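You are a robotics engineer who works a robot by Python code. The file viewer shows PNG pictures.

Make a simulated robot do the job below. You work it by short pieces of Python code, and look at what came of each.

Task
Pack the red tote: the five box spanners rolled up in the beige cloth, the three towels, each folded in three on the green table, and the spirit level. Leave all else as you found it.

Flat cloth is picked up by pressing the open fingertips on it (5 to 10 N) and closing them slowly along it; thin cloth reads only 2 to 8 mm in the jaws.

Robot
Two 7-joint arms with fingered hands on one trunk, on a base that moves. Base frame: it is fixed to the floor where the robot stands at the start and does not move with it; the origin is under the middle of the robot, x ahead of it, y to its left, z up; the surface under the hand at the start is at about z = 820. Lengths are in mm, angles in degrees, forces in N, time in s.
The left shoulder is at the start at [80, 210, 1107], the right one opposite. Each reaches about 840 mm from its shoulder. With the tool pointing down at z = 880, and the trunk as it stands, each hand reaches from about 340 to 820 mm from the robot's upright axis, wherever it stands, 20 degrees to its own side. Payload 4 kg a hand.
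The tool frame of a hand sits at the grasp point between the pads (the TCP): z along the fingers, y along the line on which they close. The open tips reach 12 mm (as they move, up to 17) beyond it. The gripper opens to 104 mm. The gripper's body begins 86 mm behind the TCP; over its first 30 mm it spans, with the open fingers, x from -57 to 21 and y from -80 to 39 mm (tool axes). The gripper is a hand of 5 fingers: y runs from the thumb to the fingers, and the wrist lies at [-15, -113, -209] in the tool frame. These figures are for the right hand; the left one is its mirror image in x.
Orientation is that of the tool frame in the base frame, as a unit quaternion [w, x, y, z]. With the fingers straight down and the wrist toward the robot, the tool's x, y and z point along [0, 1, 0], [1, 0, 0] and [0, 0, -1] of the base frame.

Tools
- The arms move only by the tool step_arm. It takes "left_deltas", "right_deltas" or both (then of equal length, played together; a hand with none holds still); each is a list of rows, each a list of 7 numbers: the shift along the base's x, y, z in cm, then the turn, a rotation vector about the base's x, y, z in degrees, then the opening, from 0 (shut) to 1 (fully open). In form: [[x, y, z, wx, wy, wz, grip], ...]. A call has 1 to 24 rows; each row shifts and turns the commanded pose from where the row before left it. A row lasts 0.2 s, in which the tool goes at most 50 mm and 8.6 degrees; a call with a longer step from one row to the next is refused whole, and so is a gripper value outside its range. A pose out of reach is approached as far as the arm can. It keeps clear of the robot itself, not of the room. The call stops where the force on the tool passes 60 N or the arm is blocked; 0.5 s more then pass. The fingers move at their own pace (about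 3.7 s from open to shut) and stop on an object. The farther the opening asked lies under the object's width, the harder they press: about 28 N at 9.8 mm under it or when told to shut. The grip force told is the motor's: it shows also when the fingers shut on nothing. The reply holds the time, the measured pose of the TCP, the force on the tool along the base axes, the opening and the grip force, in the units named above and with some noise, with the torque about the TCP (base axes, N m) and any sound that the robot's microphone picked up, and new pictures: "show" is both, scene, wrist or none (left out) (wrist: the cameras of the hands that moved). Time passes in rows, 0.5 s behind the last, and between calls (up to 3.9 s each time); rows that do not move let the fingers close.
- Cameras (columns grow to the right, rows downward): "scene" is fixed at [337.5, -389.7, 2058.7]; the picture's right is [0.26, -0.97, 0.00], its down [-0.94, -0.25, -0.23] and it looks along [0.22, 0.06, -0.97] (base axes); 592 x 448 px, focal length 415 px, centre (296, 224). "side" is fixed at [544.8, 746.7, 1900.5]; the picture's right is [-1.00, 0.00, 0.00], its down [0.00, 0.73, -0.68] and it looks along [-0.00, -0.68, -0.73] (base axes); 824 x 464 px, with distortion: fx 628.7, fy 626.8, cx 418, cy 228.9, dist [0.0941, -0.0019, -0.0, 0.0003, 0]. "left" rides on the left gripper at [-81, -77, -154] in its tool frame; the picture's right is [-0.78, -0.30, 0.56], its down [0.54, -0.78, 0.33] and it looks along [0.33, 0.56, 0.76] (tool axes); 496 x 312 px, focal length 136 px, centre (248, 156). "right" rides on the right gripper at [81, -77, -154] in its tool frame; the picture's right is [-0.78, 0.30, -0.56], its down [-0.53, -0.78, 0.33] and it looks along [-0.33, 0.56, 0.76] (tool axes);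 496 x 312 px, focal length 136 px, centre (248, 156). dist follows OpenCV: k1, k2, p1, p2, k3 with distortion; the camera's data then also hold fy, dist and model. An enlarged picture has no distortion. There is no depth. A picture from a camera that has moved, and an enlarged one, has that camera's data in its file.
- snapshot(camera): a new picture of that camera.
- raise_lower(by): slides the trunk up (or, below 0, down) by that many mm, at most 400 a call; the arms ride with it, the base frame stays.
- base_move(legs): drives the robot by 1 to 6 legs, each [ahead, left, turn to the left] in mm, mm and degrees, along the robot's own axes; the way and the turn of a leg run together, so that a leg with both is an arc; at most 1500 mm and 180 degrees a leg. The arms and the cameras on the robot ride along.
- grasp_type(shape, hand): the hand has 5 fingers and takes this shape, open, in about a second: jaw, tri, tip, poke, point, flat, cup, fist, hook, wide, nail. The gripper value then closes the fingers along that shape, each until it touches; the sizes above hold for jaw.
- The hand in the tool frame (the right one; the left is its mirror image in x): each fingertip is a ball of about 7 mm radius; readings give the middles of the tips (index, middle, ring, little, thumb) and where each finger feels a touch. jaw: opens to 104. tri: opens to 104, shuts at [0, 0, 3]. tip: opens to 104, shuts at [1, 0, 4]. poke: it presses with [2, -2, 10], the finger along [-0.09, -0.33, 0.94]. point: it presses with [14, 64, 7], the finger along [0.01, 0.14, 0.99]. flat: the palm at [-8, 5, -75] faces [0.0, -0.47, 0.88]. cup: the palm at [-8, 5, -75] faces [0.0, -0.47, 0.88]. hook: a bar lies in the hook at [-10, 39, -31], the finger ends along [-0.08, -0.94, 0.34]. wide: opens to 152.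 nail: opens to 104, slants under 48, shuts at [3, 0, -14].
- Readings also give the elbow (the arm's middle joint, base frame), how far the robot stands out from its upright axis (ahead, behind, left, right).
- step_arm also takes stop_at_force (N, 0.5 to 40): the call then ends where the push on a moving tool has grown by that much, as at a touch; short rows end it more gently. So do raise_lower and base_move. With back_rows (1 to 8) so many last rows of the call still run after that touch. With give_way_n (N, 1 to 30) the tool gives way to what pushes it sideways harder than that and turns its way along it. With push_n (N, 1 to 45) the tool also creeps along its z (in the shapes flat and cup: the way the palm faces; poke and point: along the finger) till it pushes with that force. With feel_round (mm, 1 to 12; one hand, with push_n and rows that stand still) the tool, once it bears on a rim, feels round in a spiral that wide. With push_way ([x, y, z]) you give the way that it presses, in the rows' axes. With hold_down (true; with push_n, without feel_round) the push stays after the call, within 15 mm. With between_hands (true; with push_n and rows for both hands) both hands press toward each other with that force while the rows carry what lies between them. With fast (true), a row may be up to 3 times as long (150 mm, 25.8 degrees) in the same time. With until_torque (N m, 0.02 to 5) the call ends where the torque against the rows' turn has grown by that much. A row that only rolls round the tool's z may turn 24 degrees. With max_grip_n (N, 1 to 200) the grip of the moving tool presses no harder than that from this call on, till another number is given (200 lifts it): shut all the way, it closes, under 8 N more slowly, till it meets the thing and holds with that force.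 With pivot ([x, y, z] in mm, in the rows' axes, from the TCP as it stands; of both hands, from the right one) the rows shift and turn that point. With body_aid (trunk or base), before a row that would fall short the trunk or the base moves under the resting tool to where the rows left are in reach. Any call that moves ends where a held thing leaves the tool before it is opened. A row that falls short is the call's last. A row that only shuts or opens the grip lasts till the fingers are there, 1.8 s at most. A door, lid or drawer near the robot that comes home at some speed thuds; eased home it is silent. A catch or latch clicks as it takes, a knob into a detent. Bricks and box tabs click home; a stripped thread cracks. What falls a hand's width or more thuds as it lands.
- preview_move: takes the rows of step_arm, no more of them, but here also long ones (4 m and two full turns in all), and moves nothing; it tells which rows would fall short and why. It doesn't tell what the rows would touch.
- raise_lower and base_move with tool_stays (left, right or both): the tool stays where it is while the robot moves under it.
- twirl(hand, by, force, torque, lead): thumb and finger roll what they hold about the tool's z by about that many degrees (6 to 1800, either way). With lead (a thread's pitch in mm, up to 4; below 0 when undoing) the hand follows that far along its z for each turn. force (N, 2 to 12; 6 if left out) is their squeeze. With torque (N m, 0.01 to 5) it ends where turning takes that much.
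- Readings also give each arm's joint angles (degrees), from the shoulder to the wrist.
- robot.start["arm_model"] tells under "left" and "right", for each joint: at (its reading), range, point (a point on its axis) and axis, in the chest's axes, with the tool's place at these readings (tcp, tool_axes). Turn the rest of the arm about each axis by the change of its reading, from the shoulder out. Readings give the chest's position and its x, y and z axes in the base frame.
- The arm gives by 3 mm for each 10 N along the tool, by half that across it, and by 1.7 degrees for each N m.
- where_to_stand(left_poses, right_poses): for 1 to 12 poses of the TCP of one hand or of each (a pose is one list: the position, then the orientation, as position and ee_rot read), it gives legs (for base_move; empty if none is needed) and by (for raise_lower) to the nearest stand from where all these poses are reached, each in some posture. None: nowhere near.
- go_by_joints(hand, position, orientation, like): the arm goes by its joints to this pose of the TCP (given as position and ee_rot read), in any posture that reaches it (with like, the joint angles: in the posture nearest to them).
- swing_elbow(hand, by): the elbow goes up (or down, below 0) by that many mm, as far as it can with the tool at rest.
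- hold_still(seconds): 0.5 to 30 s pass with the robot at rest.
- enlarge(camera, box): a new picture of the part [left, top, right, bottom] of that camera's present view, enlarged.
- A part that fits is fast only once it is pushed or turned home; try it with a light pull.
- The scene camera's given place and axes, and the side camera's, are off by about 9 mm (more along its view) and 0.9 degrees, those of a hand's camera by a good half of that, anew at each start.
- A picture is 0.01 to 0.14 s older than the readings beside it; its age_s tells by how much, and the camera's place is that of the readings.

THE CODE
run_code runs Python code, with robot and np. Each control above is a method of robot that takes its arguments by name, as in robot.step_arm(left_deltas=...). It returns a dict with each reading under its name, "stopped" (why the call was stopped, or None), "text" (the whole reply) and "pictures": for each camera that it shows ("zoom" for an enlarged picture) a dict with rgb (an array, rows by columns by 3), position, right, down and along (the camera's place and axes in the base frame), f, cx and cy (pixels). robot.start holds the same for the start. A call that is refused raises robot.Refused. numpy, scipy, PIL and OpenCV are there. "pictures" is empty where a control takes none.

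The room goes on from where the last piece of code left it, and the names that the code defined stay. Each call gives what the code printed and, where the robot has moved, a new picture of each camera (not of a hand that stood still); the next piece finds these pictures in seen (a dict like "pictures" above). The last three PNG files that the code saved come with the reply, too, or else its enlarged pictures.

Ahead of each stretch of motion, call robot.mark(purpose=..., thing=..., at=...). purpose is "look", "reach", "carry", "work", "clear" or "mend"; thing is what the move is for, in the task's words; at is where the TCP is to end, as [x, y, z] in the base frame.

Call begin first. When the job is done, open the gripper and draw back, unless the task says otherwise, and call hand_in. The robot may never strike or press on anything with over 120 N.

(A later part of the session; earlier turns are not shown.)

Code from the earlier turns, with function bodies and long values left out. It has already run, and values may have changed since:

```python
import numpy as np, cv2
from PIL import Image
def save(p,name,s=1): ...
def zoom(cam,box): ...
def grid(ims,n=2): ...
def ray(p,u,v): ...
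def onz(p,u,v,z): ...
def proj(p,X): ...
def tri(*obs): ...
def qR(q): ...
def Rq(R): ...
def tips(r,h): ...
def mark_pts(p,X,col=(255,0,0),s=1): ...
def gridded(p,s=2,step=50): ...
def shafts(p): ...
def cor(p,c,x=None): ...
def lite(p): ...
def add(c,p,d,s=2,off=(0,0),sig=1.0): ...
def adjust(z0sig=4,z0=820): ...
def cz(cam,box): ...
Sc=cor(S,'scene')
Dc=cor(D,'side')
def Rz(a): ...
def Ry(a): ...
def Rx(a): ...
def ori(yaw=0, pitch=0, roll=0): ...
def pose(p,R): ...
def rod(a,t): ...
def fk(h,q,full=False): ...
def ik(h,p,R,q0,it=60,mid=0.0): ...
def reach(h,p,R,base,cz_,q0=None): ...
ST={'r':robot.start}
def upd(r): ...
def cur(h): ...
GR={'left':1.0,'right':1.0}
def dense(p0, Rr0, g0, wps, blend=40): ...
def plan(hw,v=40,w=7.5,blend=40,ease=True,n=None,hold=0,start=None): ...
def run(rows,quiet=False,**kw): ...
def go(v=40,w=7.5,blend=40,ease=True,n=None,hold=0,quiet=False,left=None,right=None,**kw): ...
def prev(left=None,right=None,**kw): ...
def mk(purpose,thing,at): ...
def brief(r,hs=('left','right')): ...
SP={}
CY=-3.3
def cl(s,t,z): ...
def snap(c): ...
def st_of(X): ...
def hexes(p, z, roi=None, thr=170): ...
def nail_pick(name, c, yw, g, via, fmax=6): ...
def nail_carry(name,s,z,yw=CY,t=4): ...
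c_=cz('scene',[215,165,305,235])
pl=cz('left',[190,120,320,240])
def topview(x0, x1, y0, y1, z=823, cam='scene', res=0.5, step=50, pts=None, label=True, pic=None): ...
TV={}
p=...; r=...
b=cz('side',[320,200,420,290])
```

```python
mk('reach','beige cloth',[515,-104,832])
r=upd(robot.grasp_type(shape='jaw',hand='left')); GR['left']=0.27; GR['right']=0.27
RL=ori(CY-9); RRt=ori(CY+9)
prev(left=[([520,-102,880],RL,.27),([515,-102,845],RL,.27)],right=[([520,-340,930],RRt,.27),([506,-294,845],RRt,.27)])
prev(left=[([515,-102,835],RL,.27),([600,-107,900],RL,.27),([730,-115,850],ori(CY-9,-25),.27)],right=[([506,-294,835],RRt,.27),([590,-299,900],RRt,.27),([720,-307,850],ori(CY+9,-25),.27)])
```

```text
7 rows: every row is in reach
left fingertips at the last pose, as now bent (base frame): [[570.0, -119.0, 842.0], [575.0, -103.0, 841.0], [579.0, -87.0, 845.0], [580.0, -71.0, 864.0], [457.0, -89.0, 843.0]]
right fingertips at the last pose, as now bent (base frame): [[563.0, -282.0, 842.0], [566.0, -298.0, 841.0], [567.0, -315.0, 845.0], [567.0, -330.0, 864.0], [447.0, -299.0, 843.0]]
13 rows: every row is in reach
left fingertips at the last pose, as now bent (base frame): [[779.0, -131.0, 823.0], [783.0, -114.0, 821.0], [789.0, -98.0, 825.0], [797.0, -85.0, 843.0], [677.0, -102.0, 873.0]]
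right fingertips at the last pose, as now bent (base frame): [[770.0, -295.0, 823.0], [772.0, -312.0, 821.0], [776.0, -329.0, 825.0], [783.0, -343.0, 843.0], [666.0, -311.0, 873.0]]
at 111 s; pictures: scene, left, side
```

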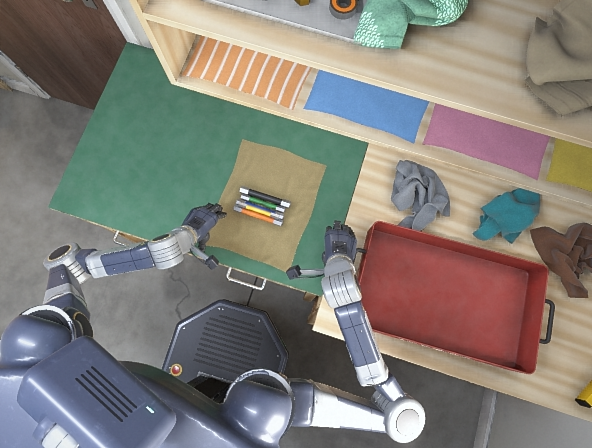

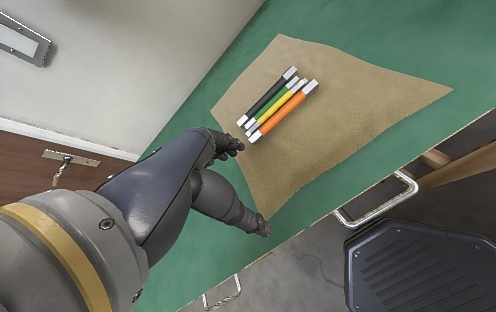

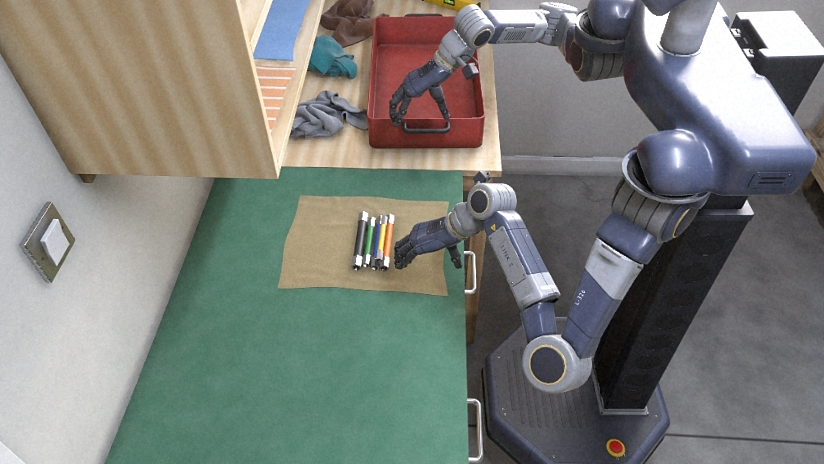

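```python
RL=ori(CY-9,2); RRt=ori(CY+9,2)
r=go(left=[([519,-101,875],RL,.27),([516,-102,838],RL,.27)],right=[([520,-335,930],RRt,.27),([507,-294,838],RRt,.27)],n=14,max_grip_n=200)
TL=tips(r,'left');TR=tips(r,'right'); print(TL.round(1),TR.round(1))
a=cz('left',[190,120,330,240]); b=cz('right',[166,120,306,240])
dn=lambda T_:np.c_[T_[:,:2],np.full(len(T_),823)]
Image.fromarray(grid([mark_pts(a,dn(TL),s=2),mark_pts(b,dn(TR),s=2)])).save('a.png')
```

```text
t 115.9 stopped: None
  left [516.4, -101.6, 838.3] ypr [-11.9, 2.0, -0.0] F [0.9, 1.0, 1.1] open 28.4 gf 0.1 elbow [289.0, 210.0, 976.0] q [50, 39, -104, 114, 7, -76, 54]
  right [506.8, -293.2, 837.8] ypr [5.7, 1.9, -0.0] F [0.5, 1.0, -1.1] open 27.5 gf 0.1 elbow [256.0, -589.0, 1010.0] q [66, 48, -114, 120, 9, -72, 60]
   > left joints allow a turn about the tool's z of: [230.0, -60.0]
   > right joints allow a turn about the tool's z of: [60.0, -50.0]
[[ 536.1 -111.3  834.5]
 [ 539.3  -94.9  834.6]
 [ 544.1  -78.7  839. ]
 [ 547.5  -63.9  850.9]
 [ 495.2  -96.2  834. ]] [[ 527.6 -285.5  835.1]
 [ 529.4 -302.8  834.4]
 [ 531.7 -318.5  838.7]
 [ 534.2 -334.   850.5]
 [ 484.3 -295.3  834.3]]
at 117 s; pictures: scene, right, left, side, a.png
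```

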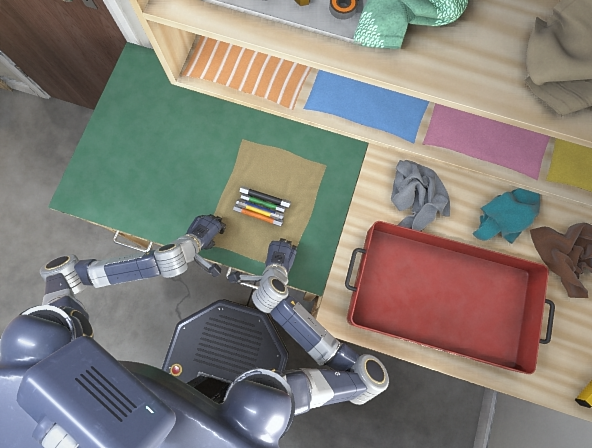

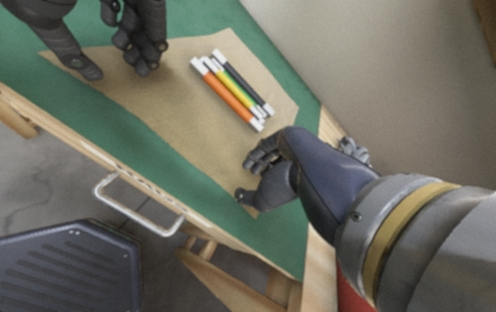

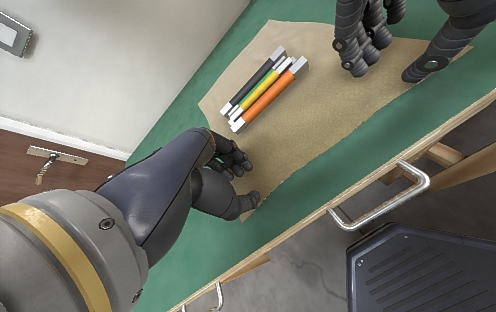

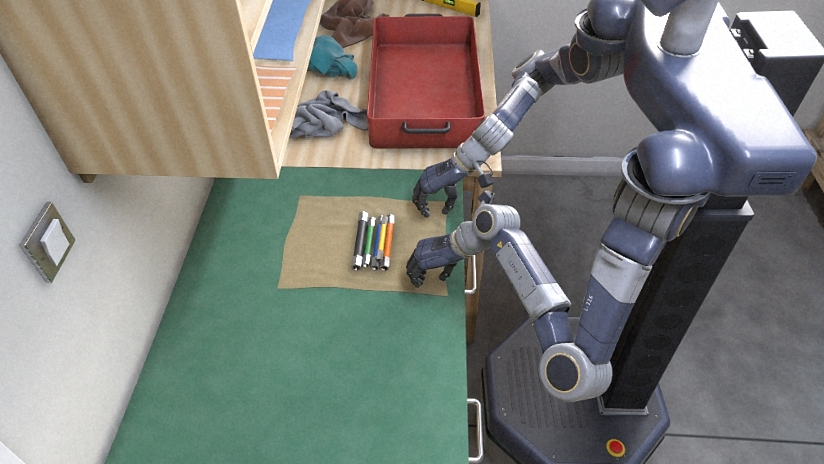

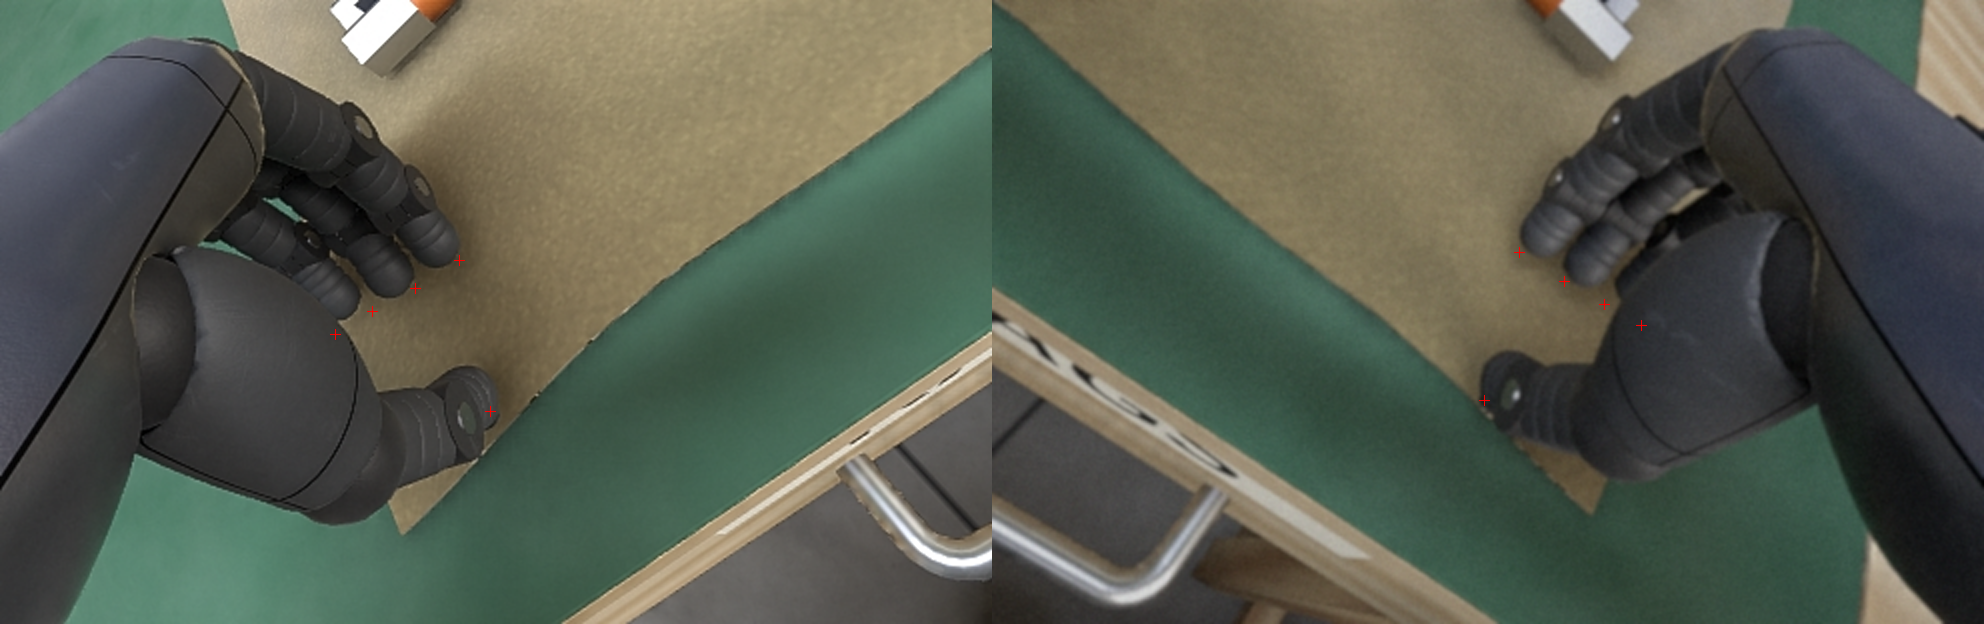

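```python
def frontview(p,c0,c1,z0,z1,res=0.25):
    # vertical plane through c0 (left) and c1 (right)
    c0=np.array(c0,float);c1=np.array(c1,float); n=int(np.linalg.norm(c1-c0)/res)
    t=np.linspace(0,1,n); zs=np.arange(z1,z0,-res); TT,ZZ=np.meshgrid(t,zs)
    X=np.stack([c0[0]+TT*(c1[0]-c0[0]),c0[1]+TT*(c1[1]-c0[1]),ZZ],-1).reshape(-1,3)
    uv=proj(p,X).astype(np.float32)-.5
    return cv2.remap(p['rgb'],uv[:,0].reshape(TT.shape),uv[:,1].reshape(TT.shape),cv2.INTER_CUBIC)
a=cz('right',[90,145,215,235]); b=cz('left',[300,120,440,230])
Image.fromarray(grid([a['rgb'],b['rgb']])).resize((1984,624)).save('a.png')
Image.fromarray(grid([frontview(a,(447,-130),(440,-320),740,830),frontview(b,(447,-130),(440,-320),740,830)])).save('b.png')
```

```text
at 117 s; pictures: a.png, b.png
```

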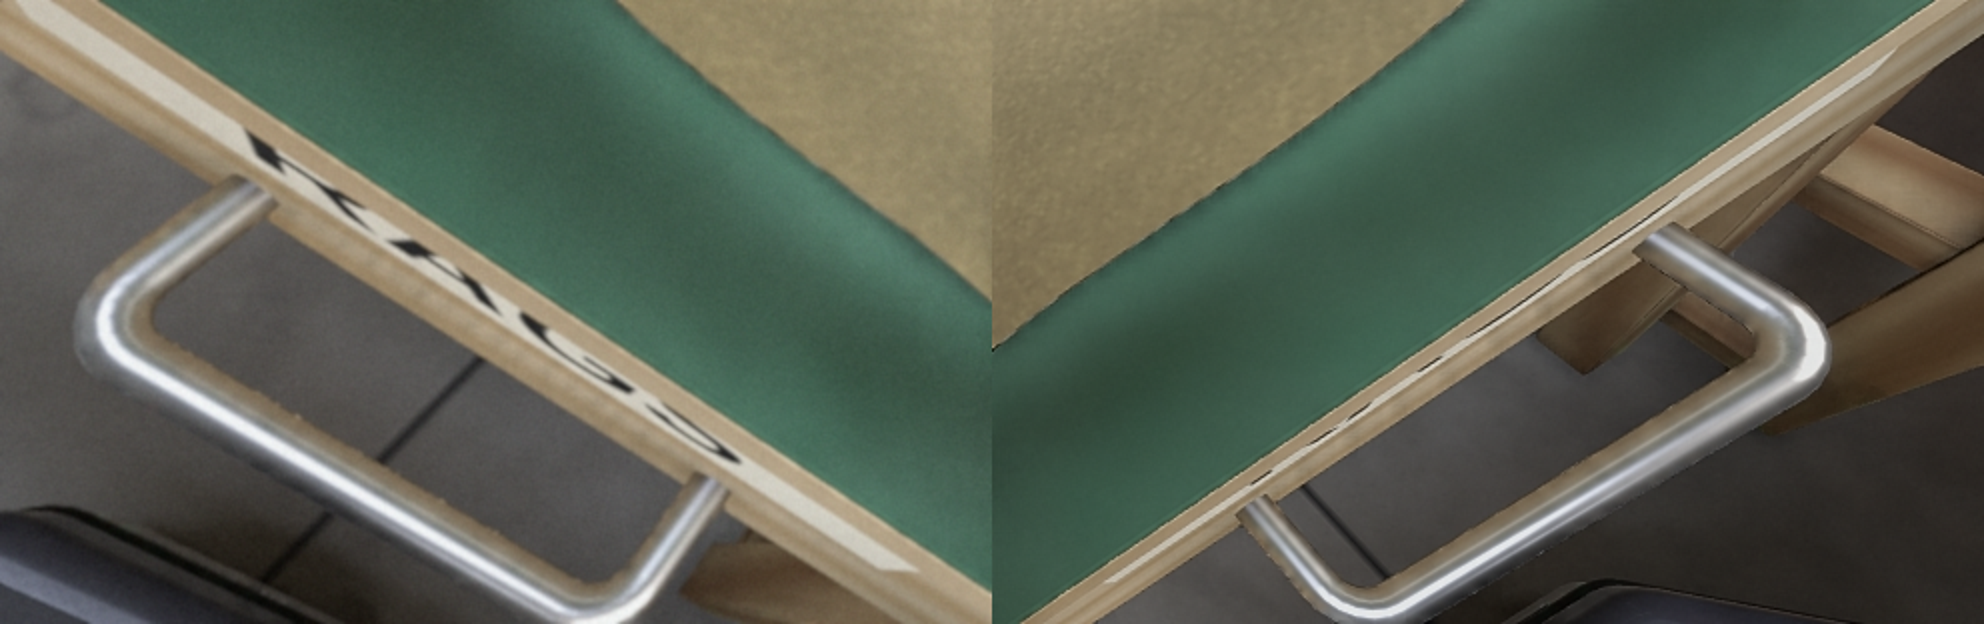

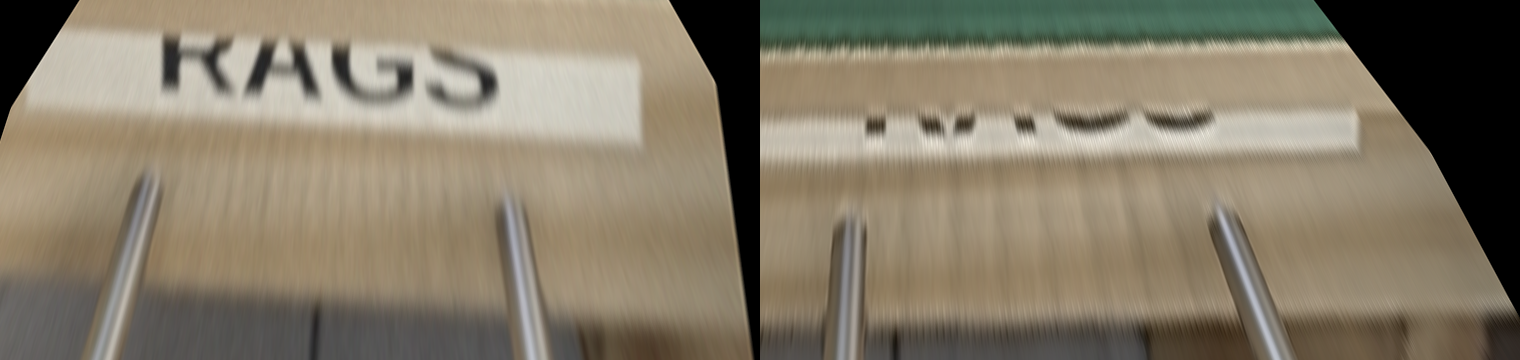

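```python
b=cz('left',[165,255,285,312]); a=cz('right',[0,60,120,180])
Image.fromarray(grid([a['rgb'],b['rgb']])).resize((1984,624)).save('a.png')
pl=snap('left'); print(pl['position'],snap('right')['position'])
for uv in [(205,297),(238,277)]: print(onz(pl,*uv,765))
Image.fromarray(frontview(b,(475,330),(466,100),700,830)).save('b.png')
```

```text
[ 422.84909971 -162.94659423  986.94622922] [ 415.13830959 -223.66415549  989.75212545]
[448.6538747 106.5720865 765.       ]
[444.19618733  25.33965288 765.        ]
at 117 s; pictures: a.png, b.png
```

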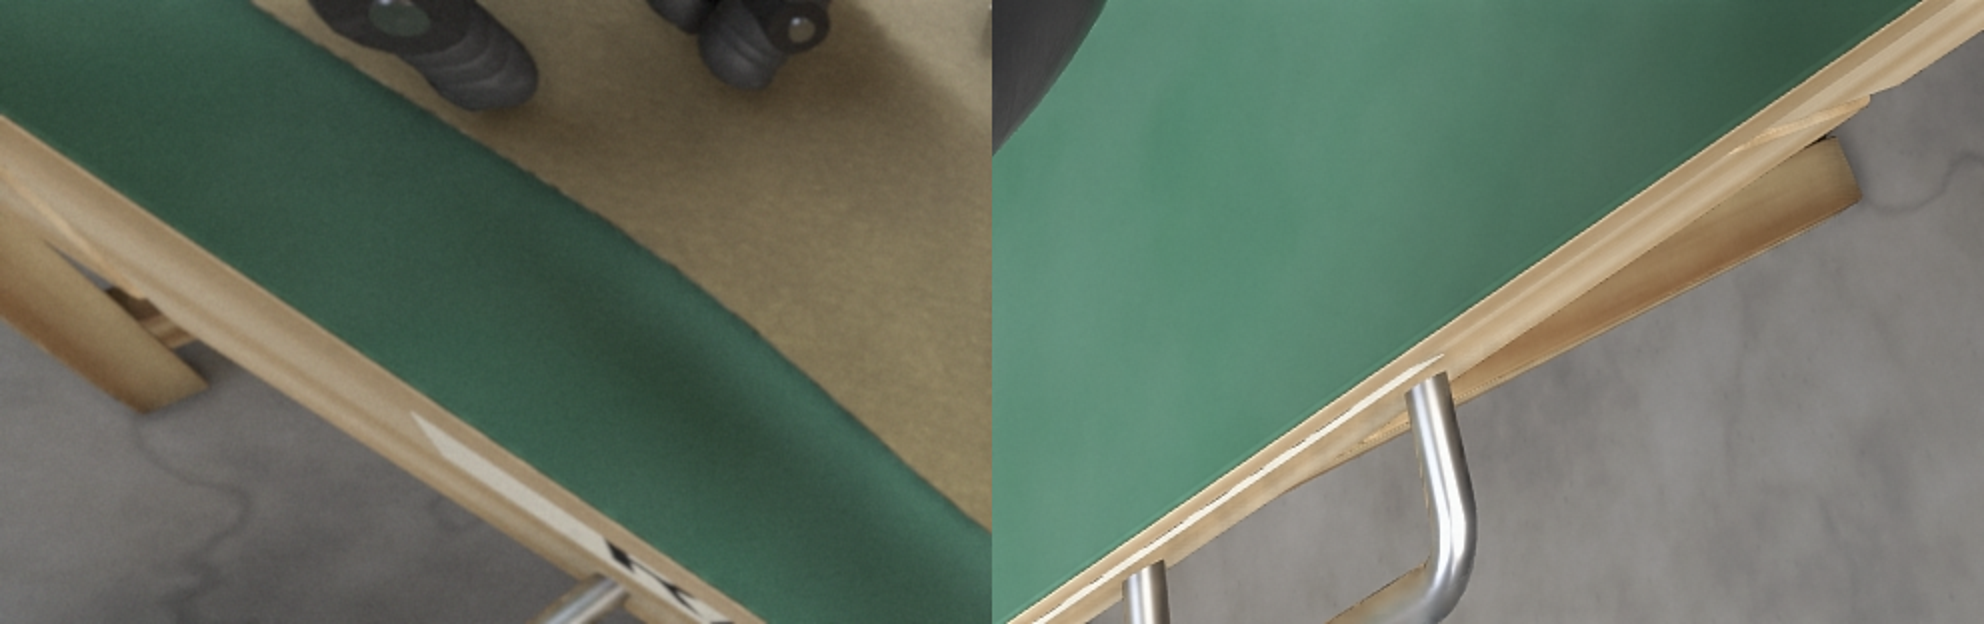

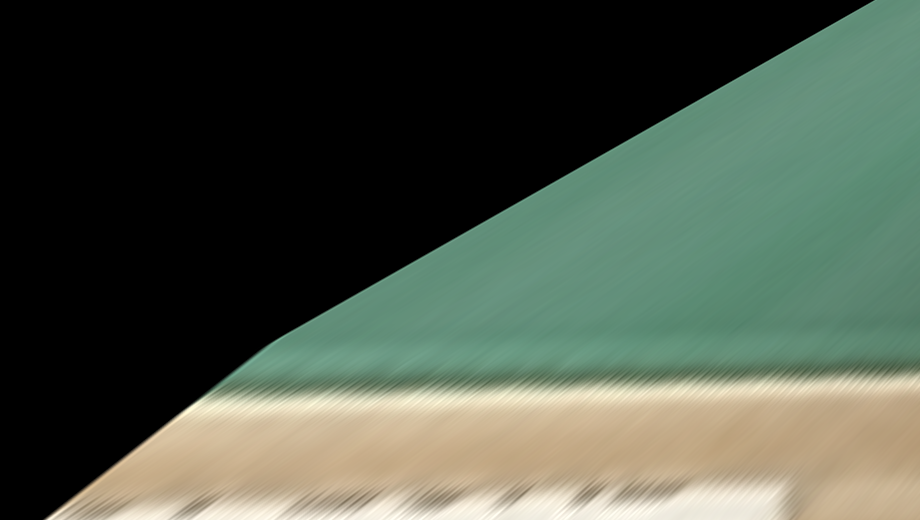

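```python
mk('work','beige cloth',[528,-104,833])
both=lambda rl,rr=None:{'left_deltas':rl,'right_deltas':rr if rr is not None else rl}
r=run(both([[0.0,0,-0.3,0,0,0,.27]]+[[0,0,0,0,0,0,.27]]*4,[[0.2,0,-0.3,0,0,0,.27]]+[[0,0,0,0,0,0,.27]]*4),push_n=6)
def closerows(R,g0,n=7,keep=1.0):
    y=R[:,1].copy(); y[2]=0; y/=np.linalg.norm(y); d=y*g0*104/2/n/10*keep
    return [[float(d[0]),float(d[1]),0,0,0,0,float(g0*(1-(i+1)/n))] for i in range(n)]+[[0,0,0,0,0,0,0.0]]*2
r=run(both(closerows(RL,.27),closerows(RRt,.27)),push_n=6)
a=cz('left',[190,0,496,240]); b=cz('right',[0,0,306,240])
Image.fromarray(grid([a['rgb'],b['rgb']])).resize((1984,624)).save('a.png')
Image.fromarray(cz('side',[340,185,480,305])['rgb']).save('b.png')
```

```text
t 118.5 stopped: None
  left [515.6, -101.7, 833.3] ypr [-12.0, 1.9, -0.0] F [0.0, 0.8, 7.9] open 27.1 gf 0.1 elbow [286.0, 210.0, 975.0] q [51, 39, -105, 113, 7, -75, 54]
  right [508.4, -292.6, 833.8] ypr [5.8, 1.8, 0.1] F [-0.6, -1.5, 5.0] open 28.2 gf 0.0 elbow [257.0, -587.0, 1009.0] q [66, 48, -114, 118, 10, -72, 60]
   > left_mean force: [0.02, 0.84, 5.71]
   > left_touch: [-, -, -, -, [-4.4, -25.1, 11.9]]
   > right_mean force: [-1.03, -1.65, 6.49]
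   > left joints allow a turn about the tool's z of: [230.0, -60.0]
   > right joints allow a turn about the tool's z of: [60.0, -50.0]
t 121.1 stopped: None
  left [529.6, -104.9, 832.0] ypr [-12.2, 1.8, -0.1] F [0.2, -2.9, 3.6] open 0.0 gf 28.1 elbow [295.0, 205.0, 976.0] q [48, 40, -101, 111, 9, -74, 53]
  right [523.5, -291.4, 831.6] ypr [5.8, 2.3, 0.2] F [-0.8, 1.0, 7.9] open 5.2 gf 27.6 elbow [263.0, -583.0, 1007.0] q [64, 47, -112, 116, 10, -70, 59]
   > left_mean force: [-4.05, -1.91, 7.57]
   > right_mean force: [-0.64, -1.36, 7.39]
   > left joints allow a turn about the tool's z of: [220.0, -60.0]
   > right joints allow a turn about the tool's z of: [60.0, -50.0]
at 123 s; pictures: scene, right, left, side, a.png, b.png
```

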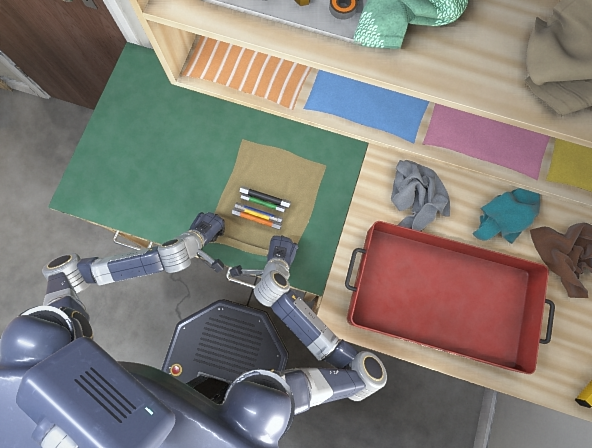

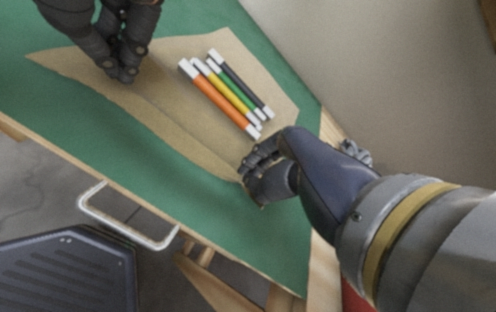

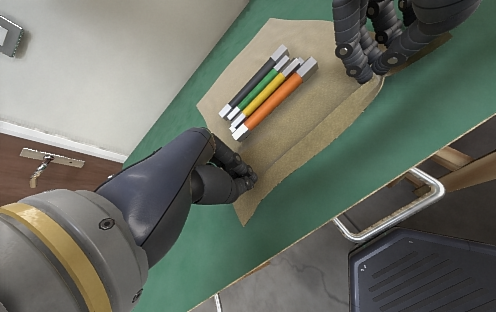

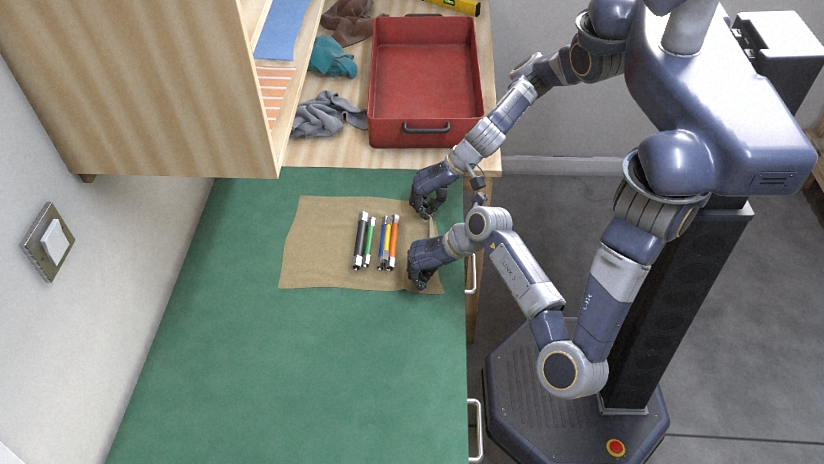

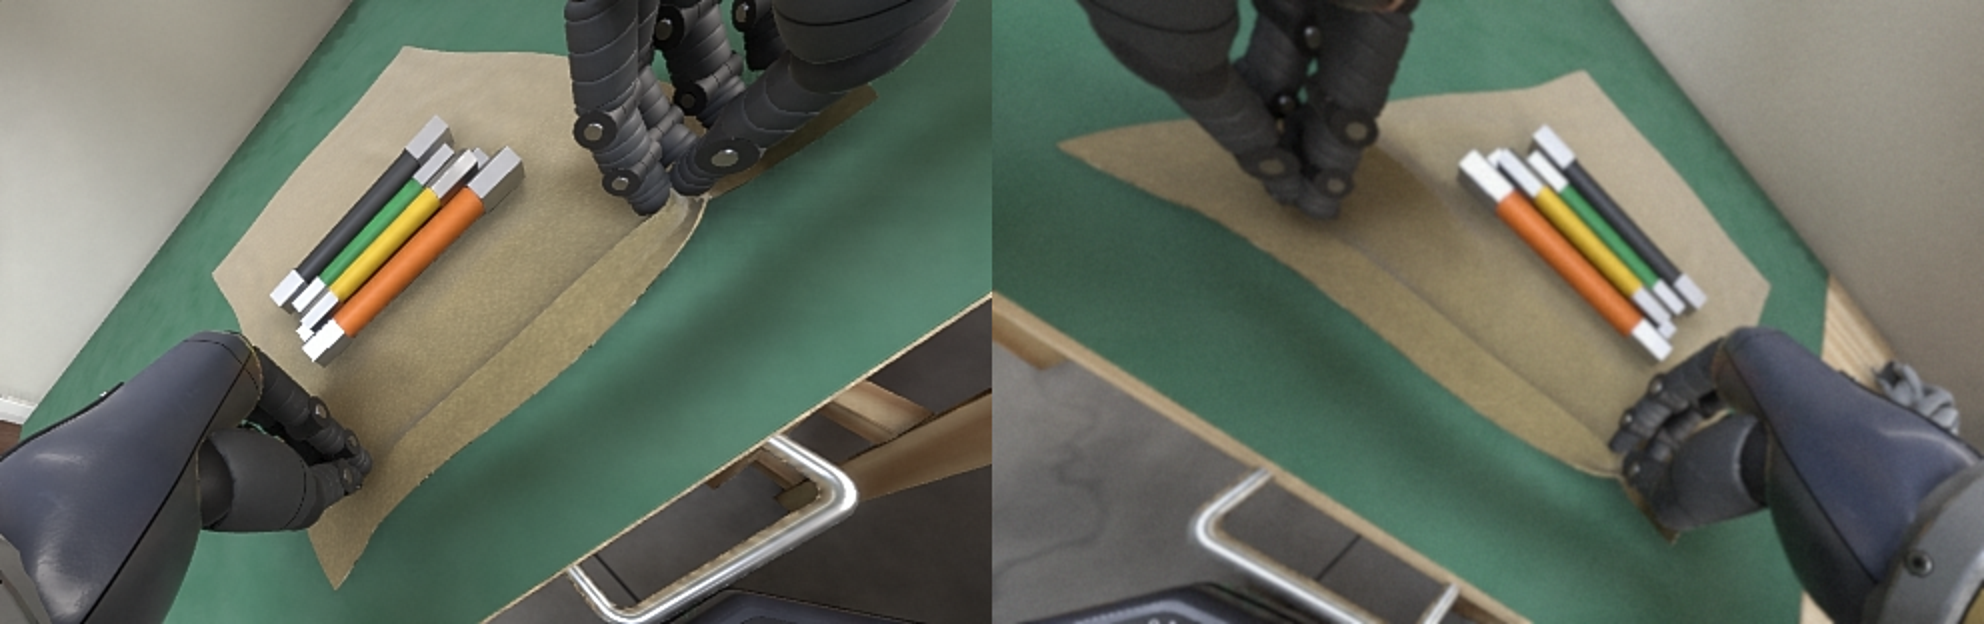

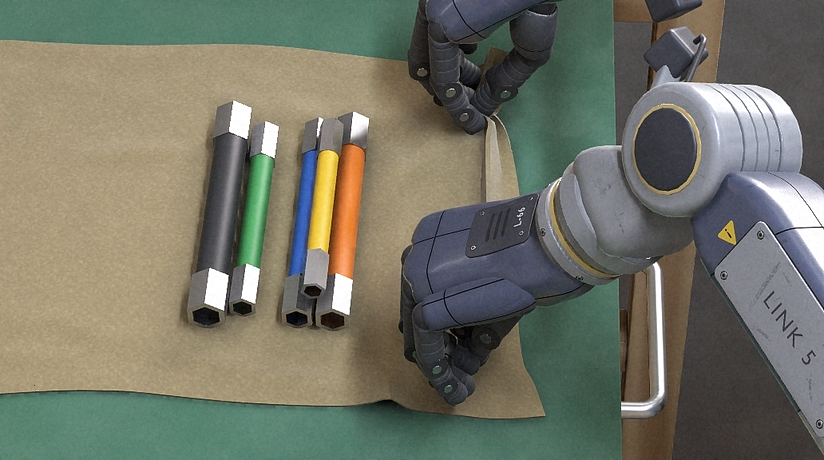

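```python
a=cz('right',[80,20,180,110]); b=cz('left',[205,145,305,235]); c_=cz('left',[330,30,430,120]); d=cz('side',[395,255,455,305])
Image.fromarray(grid([a['rgb'],b['rgb'],c_['rgb'],d['rgb']])).save('a.png')
Image.fromarray(topview(430,880,-420,0)).save('b.png')
print(ST['r']['left_fingertips'],ST['r']['right_fingertips'])
```

```text
[[-6.8, 2.0, 3.9], [10.2, 0.1, 3.3], [27.4, -0.3, 0.5], [41.9, 1.3, -11.7], [0.7, -1.7, 2.2]] [[3.6, 7.8, 2.7], [-11.1, 7.9, 3.5], [-27.0, 3.9, 0.8], [-43.4, 5.7, -12.0], [-2.6, 0.5, -2.1]]
at 131 s; pictures: a.png, b.png
```

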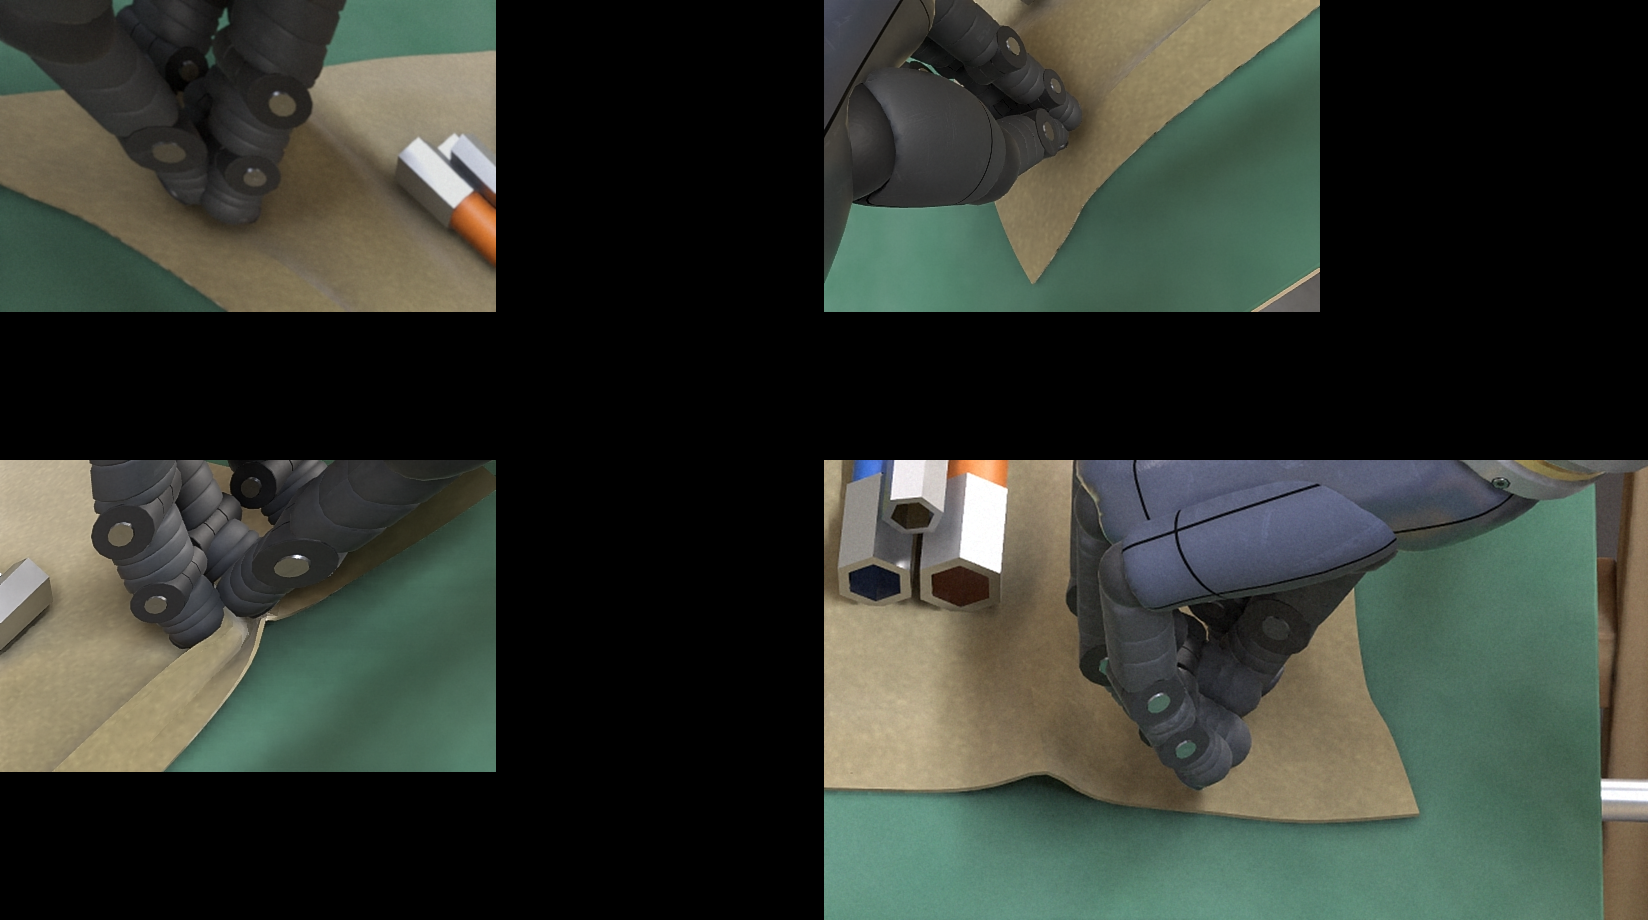

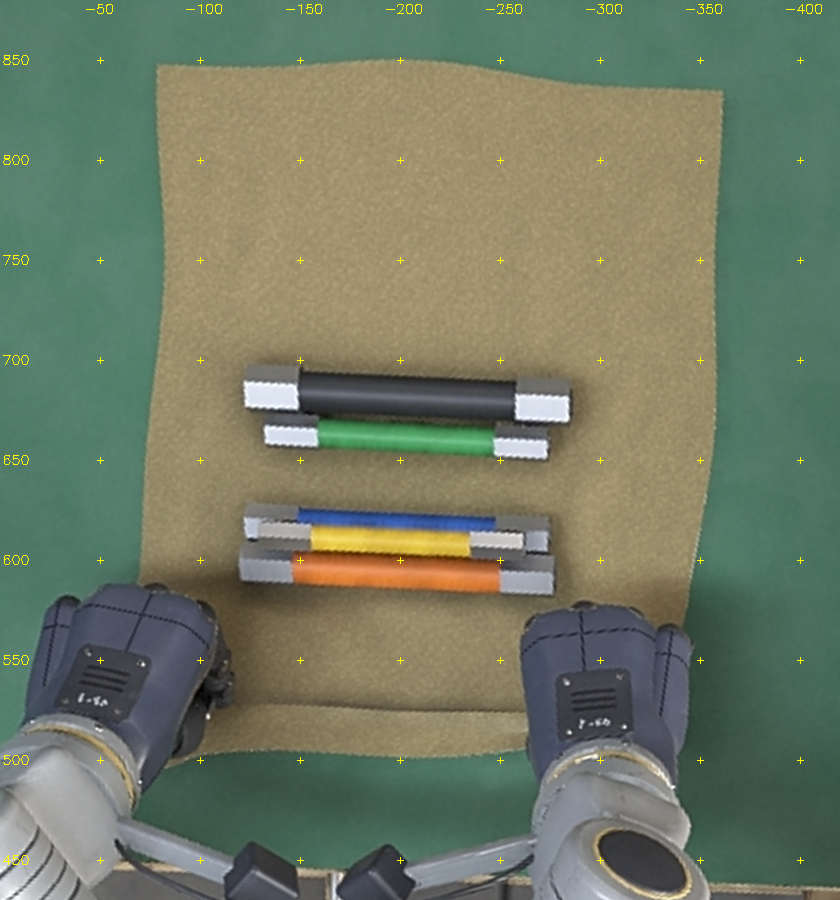

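```python
RL=ori(CY-9,0)
mk('mend','beige cloth',[536,-106,832])
r=go(left=[([528,-104,842],RL,.15),([521,-104,842],RL,.34),([521,-104,835],RL,.34)],n=8,blend=3,quiet=True)
r=run({'left_deltas':[[0,0,-0.1,0,0,0,.34]]+[[0,0,0,0,0,0,.34]]*3},push_n=8)
r=run({'left_deltas':closerows(RL,.34,n=8,keep=0.8)},push_n=8); print(r['left_fingertips'])
a=cz('right',[60,10,200,120]); b=cz('left',[205,145,305,235])
Image.fromarray(grid([a['rgb'],b['rgb']])).resize((1984,624)).save('a.png')
```

```text
t 134.4 stopped: None
  left [521.4, -103.6, 832.5] ypr [-12.3, 0.3, 0.0] F [-0.9, -2.0, 8.6] open 35.5 gf 0.0 elbow [294.0, 204.0, 975.0] q [48, 39, -101, 111, 10, -76, 52]
   > left_mean force: [-0.79, -1.67, 9.0]
   > right_mean force: [1.21, -0.5, 7.05]
   > left joints allow a turn about the tool's z of: [220.0, -60.0]
t 136.0 stopped: stopped in row 4 (left hand): the held thing left the tool; the commanded pose is now the measured one
  left [526.4, -103.6, 830.4] ypr [-12.3, 0.5, 0.2] F [-0.2, -1.1, 4.2] open 12.6 gf 22.1 elbow [295.0, 203.0, 975.0] q [48, 39, -100, 111, 10, -76, 52]
   > left joints allow a turn about the tool's z of: [220.0, -60.0]
   > stopped in row 4 (left hand): the held thing left the tool; the commanded pose is now the measured one
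[[-6.3, 9.5, 2.3], [11.3, 9.9, 1.7], [27.8, 10.7, 0.4], [42.8, 13.1, -11.6], [-1.2, 0.9, -1.9]]
at 137 s; pictures: scene, left, side, a.png
```

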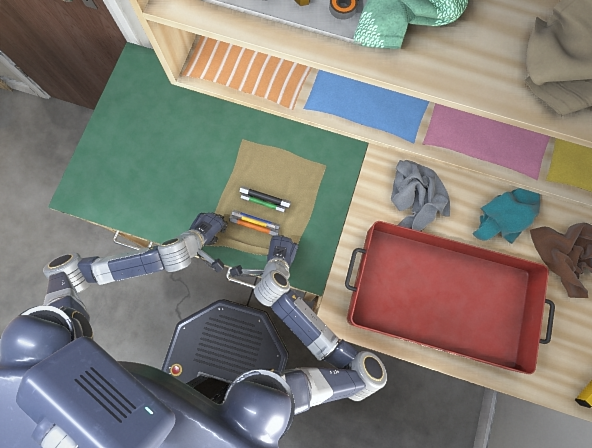

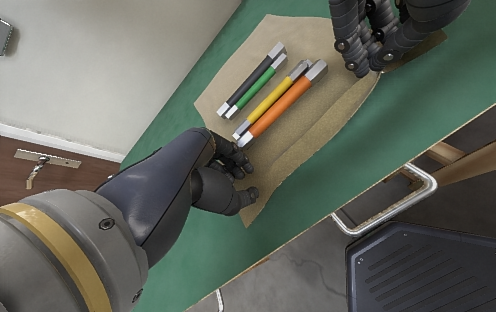

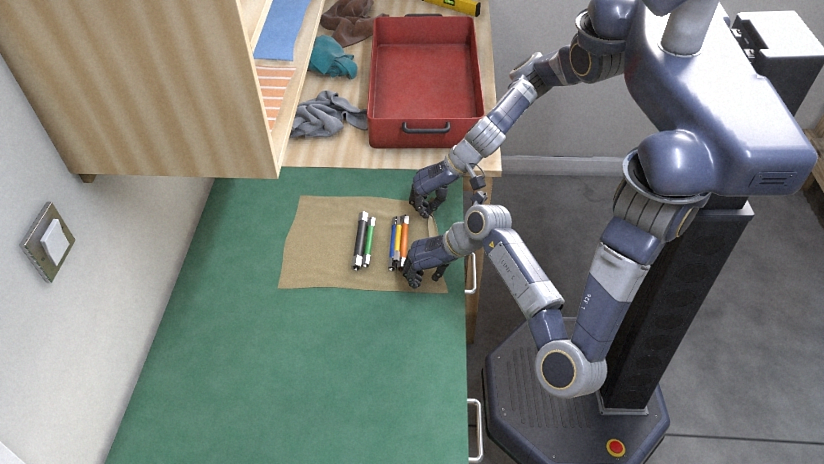

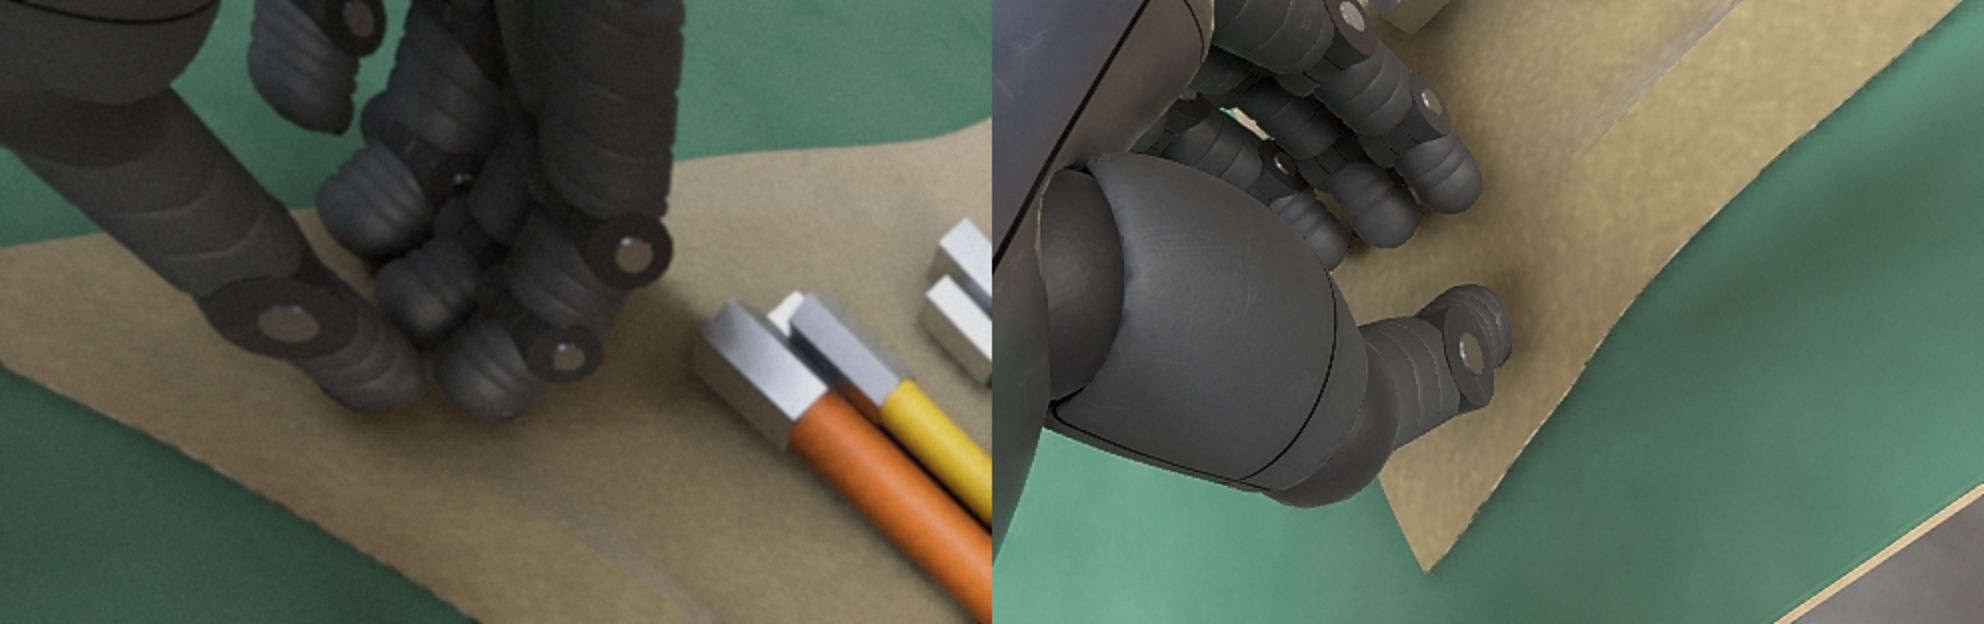

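```python
RL=ori(CY-9,-0.5)
mk('mend','beige cloth',[514,-96,832])
GR['left']=0.3
r=go(left=[([524,-102,843],RL,.4),([513,-95,843],RL,.46),([513,-95,835],RL,.46)],n=7,blend=3,quiet=True)
r=run({'left_deltas':[[0,0,-0.1,0,0,0,.46]]+[[0,0,0,0,0,0,.46]]*2},push_n=5.5); print(tips(r,'left').round(1))
a=cz('left',[205,145,305,235])
r=run({'left_deltas':closerows(RL,.46,n=14,keep=0)},push_n=5.5); print(r['left_fingertips'])
b=cz('right',[60,10,200,120])
Image.fromarray(grid([a['rgb'],b['rgb']])).resize((1984,624)).save('a.png')
```

```text
t 141.1 stopped: None
  left [513.0, -95.4, 832.6] ypr [-12.3, -0.4, 0.0] F [1.0, -2.4, 5.2] open 47.6 gf 0.1 elbow [285.0, 210.1, 975.0] q [52, 39, -103, 113, 10, -77, 52]
   > left_mean force: [1.58, -1.87, 4.43]
   > right_mean force: [0.86, 0.51, 0.43]
   > left joints allow a turn about the tool's z of: [220.0, -60.0]
[[ 541.2 -107.4  828.6]
 [ 546.   -91.6  828.5]
 [ 548.9  -74.5  832.8]
 [ 554.3  -60.2  844.8]
 [ 481.8  -88.5  830. ]]
t 145.1 stopped: stopped in row 11 (left hand): the held thing left the tool; the commanded pose is now the measured one
  left [512.7, -95.5, 831.7] ypr [-12.3, -0.5, -0.1] F [2.3, -1.2, 2.8] open 9.2 gf 18.0 elbow [284.0, 210.0, 974.0] q [52, 39, -103, 113, 10, -77, 52]
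   > left_mean force: [1.53, -1.25, 4.5]
   > right_mean force: [0.76, 0.65, 0.76]
   > left joints allow a turn about the tool's z of: [220.0, -60.0]
   > stopped in row 11 (left hand): the held thing left the tool; the commanded pose is now the measured one
[[-6.3, 9.0, 2.9], [11.3, 12.4, 3.0], [28.2, 10.2, -0.3], [41.2, 11.9, -12.1], [0.1, -5.5, 0.7]]
at 146 s; pictures: scene, left, side, a.png
```

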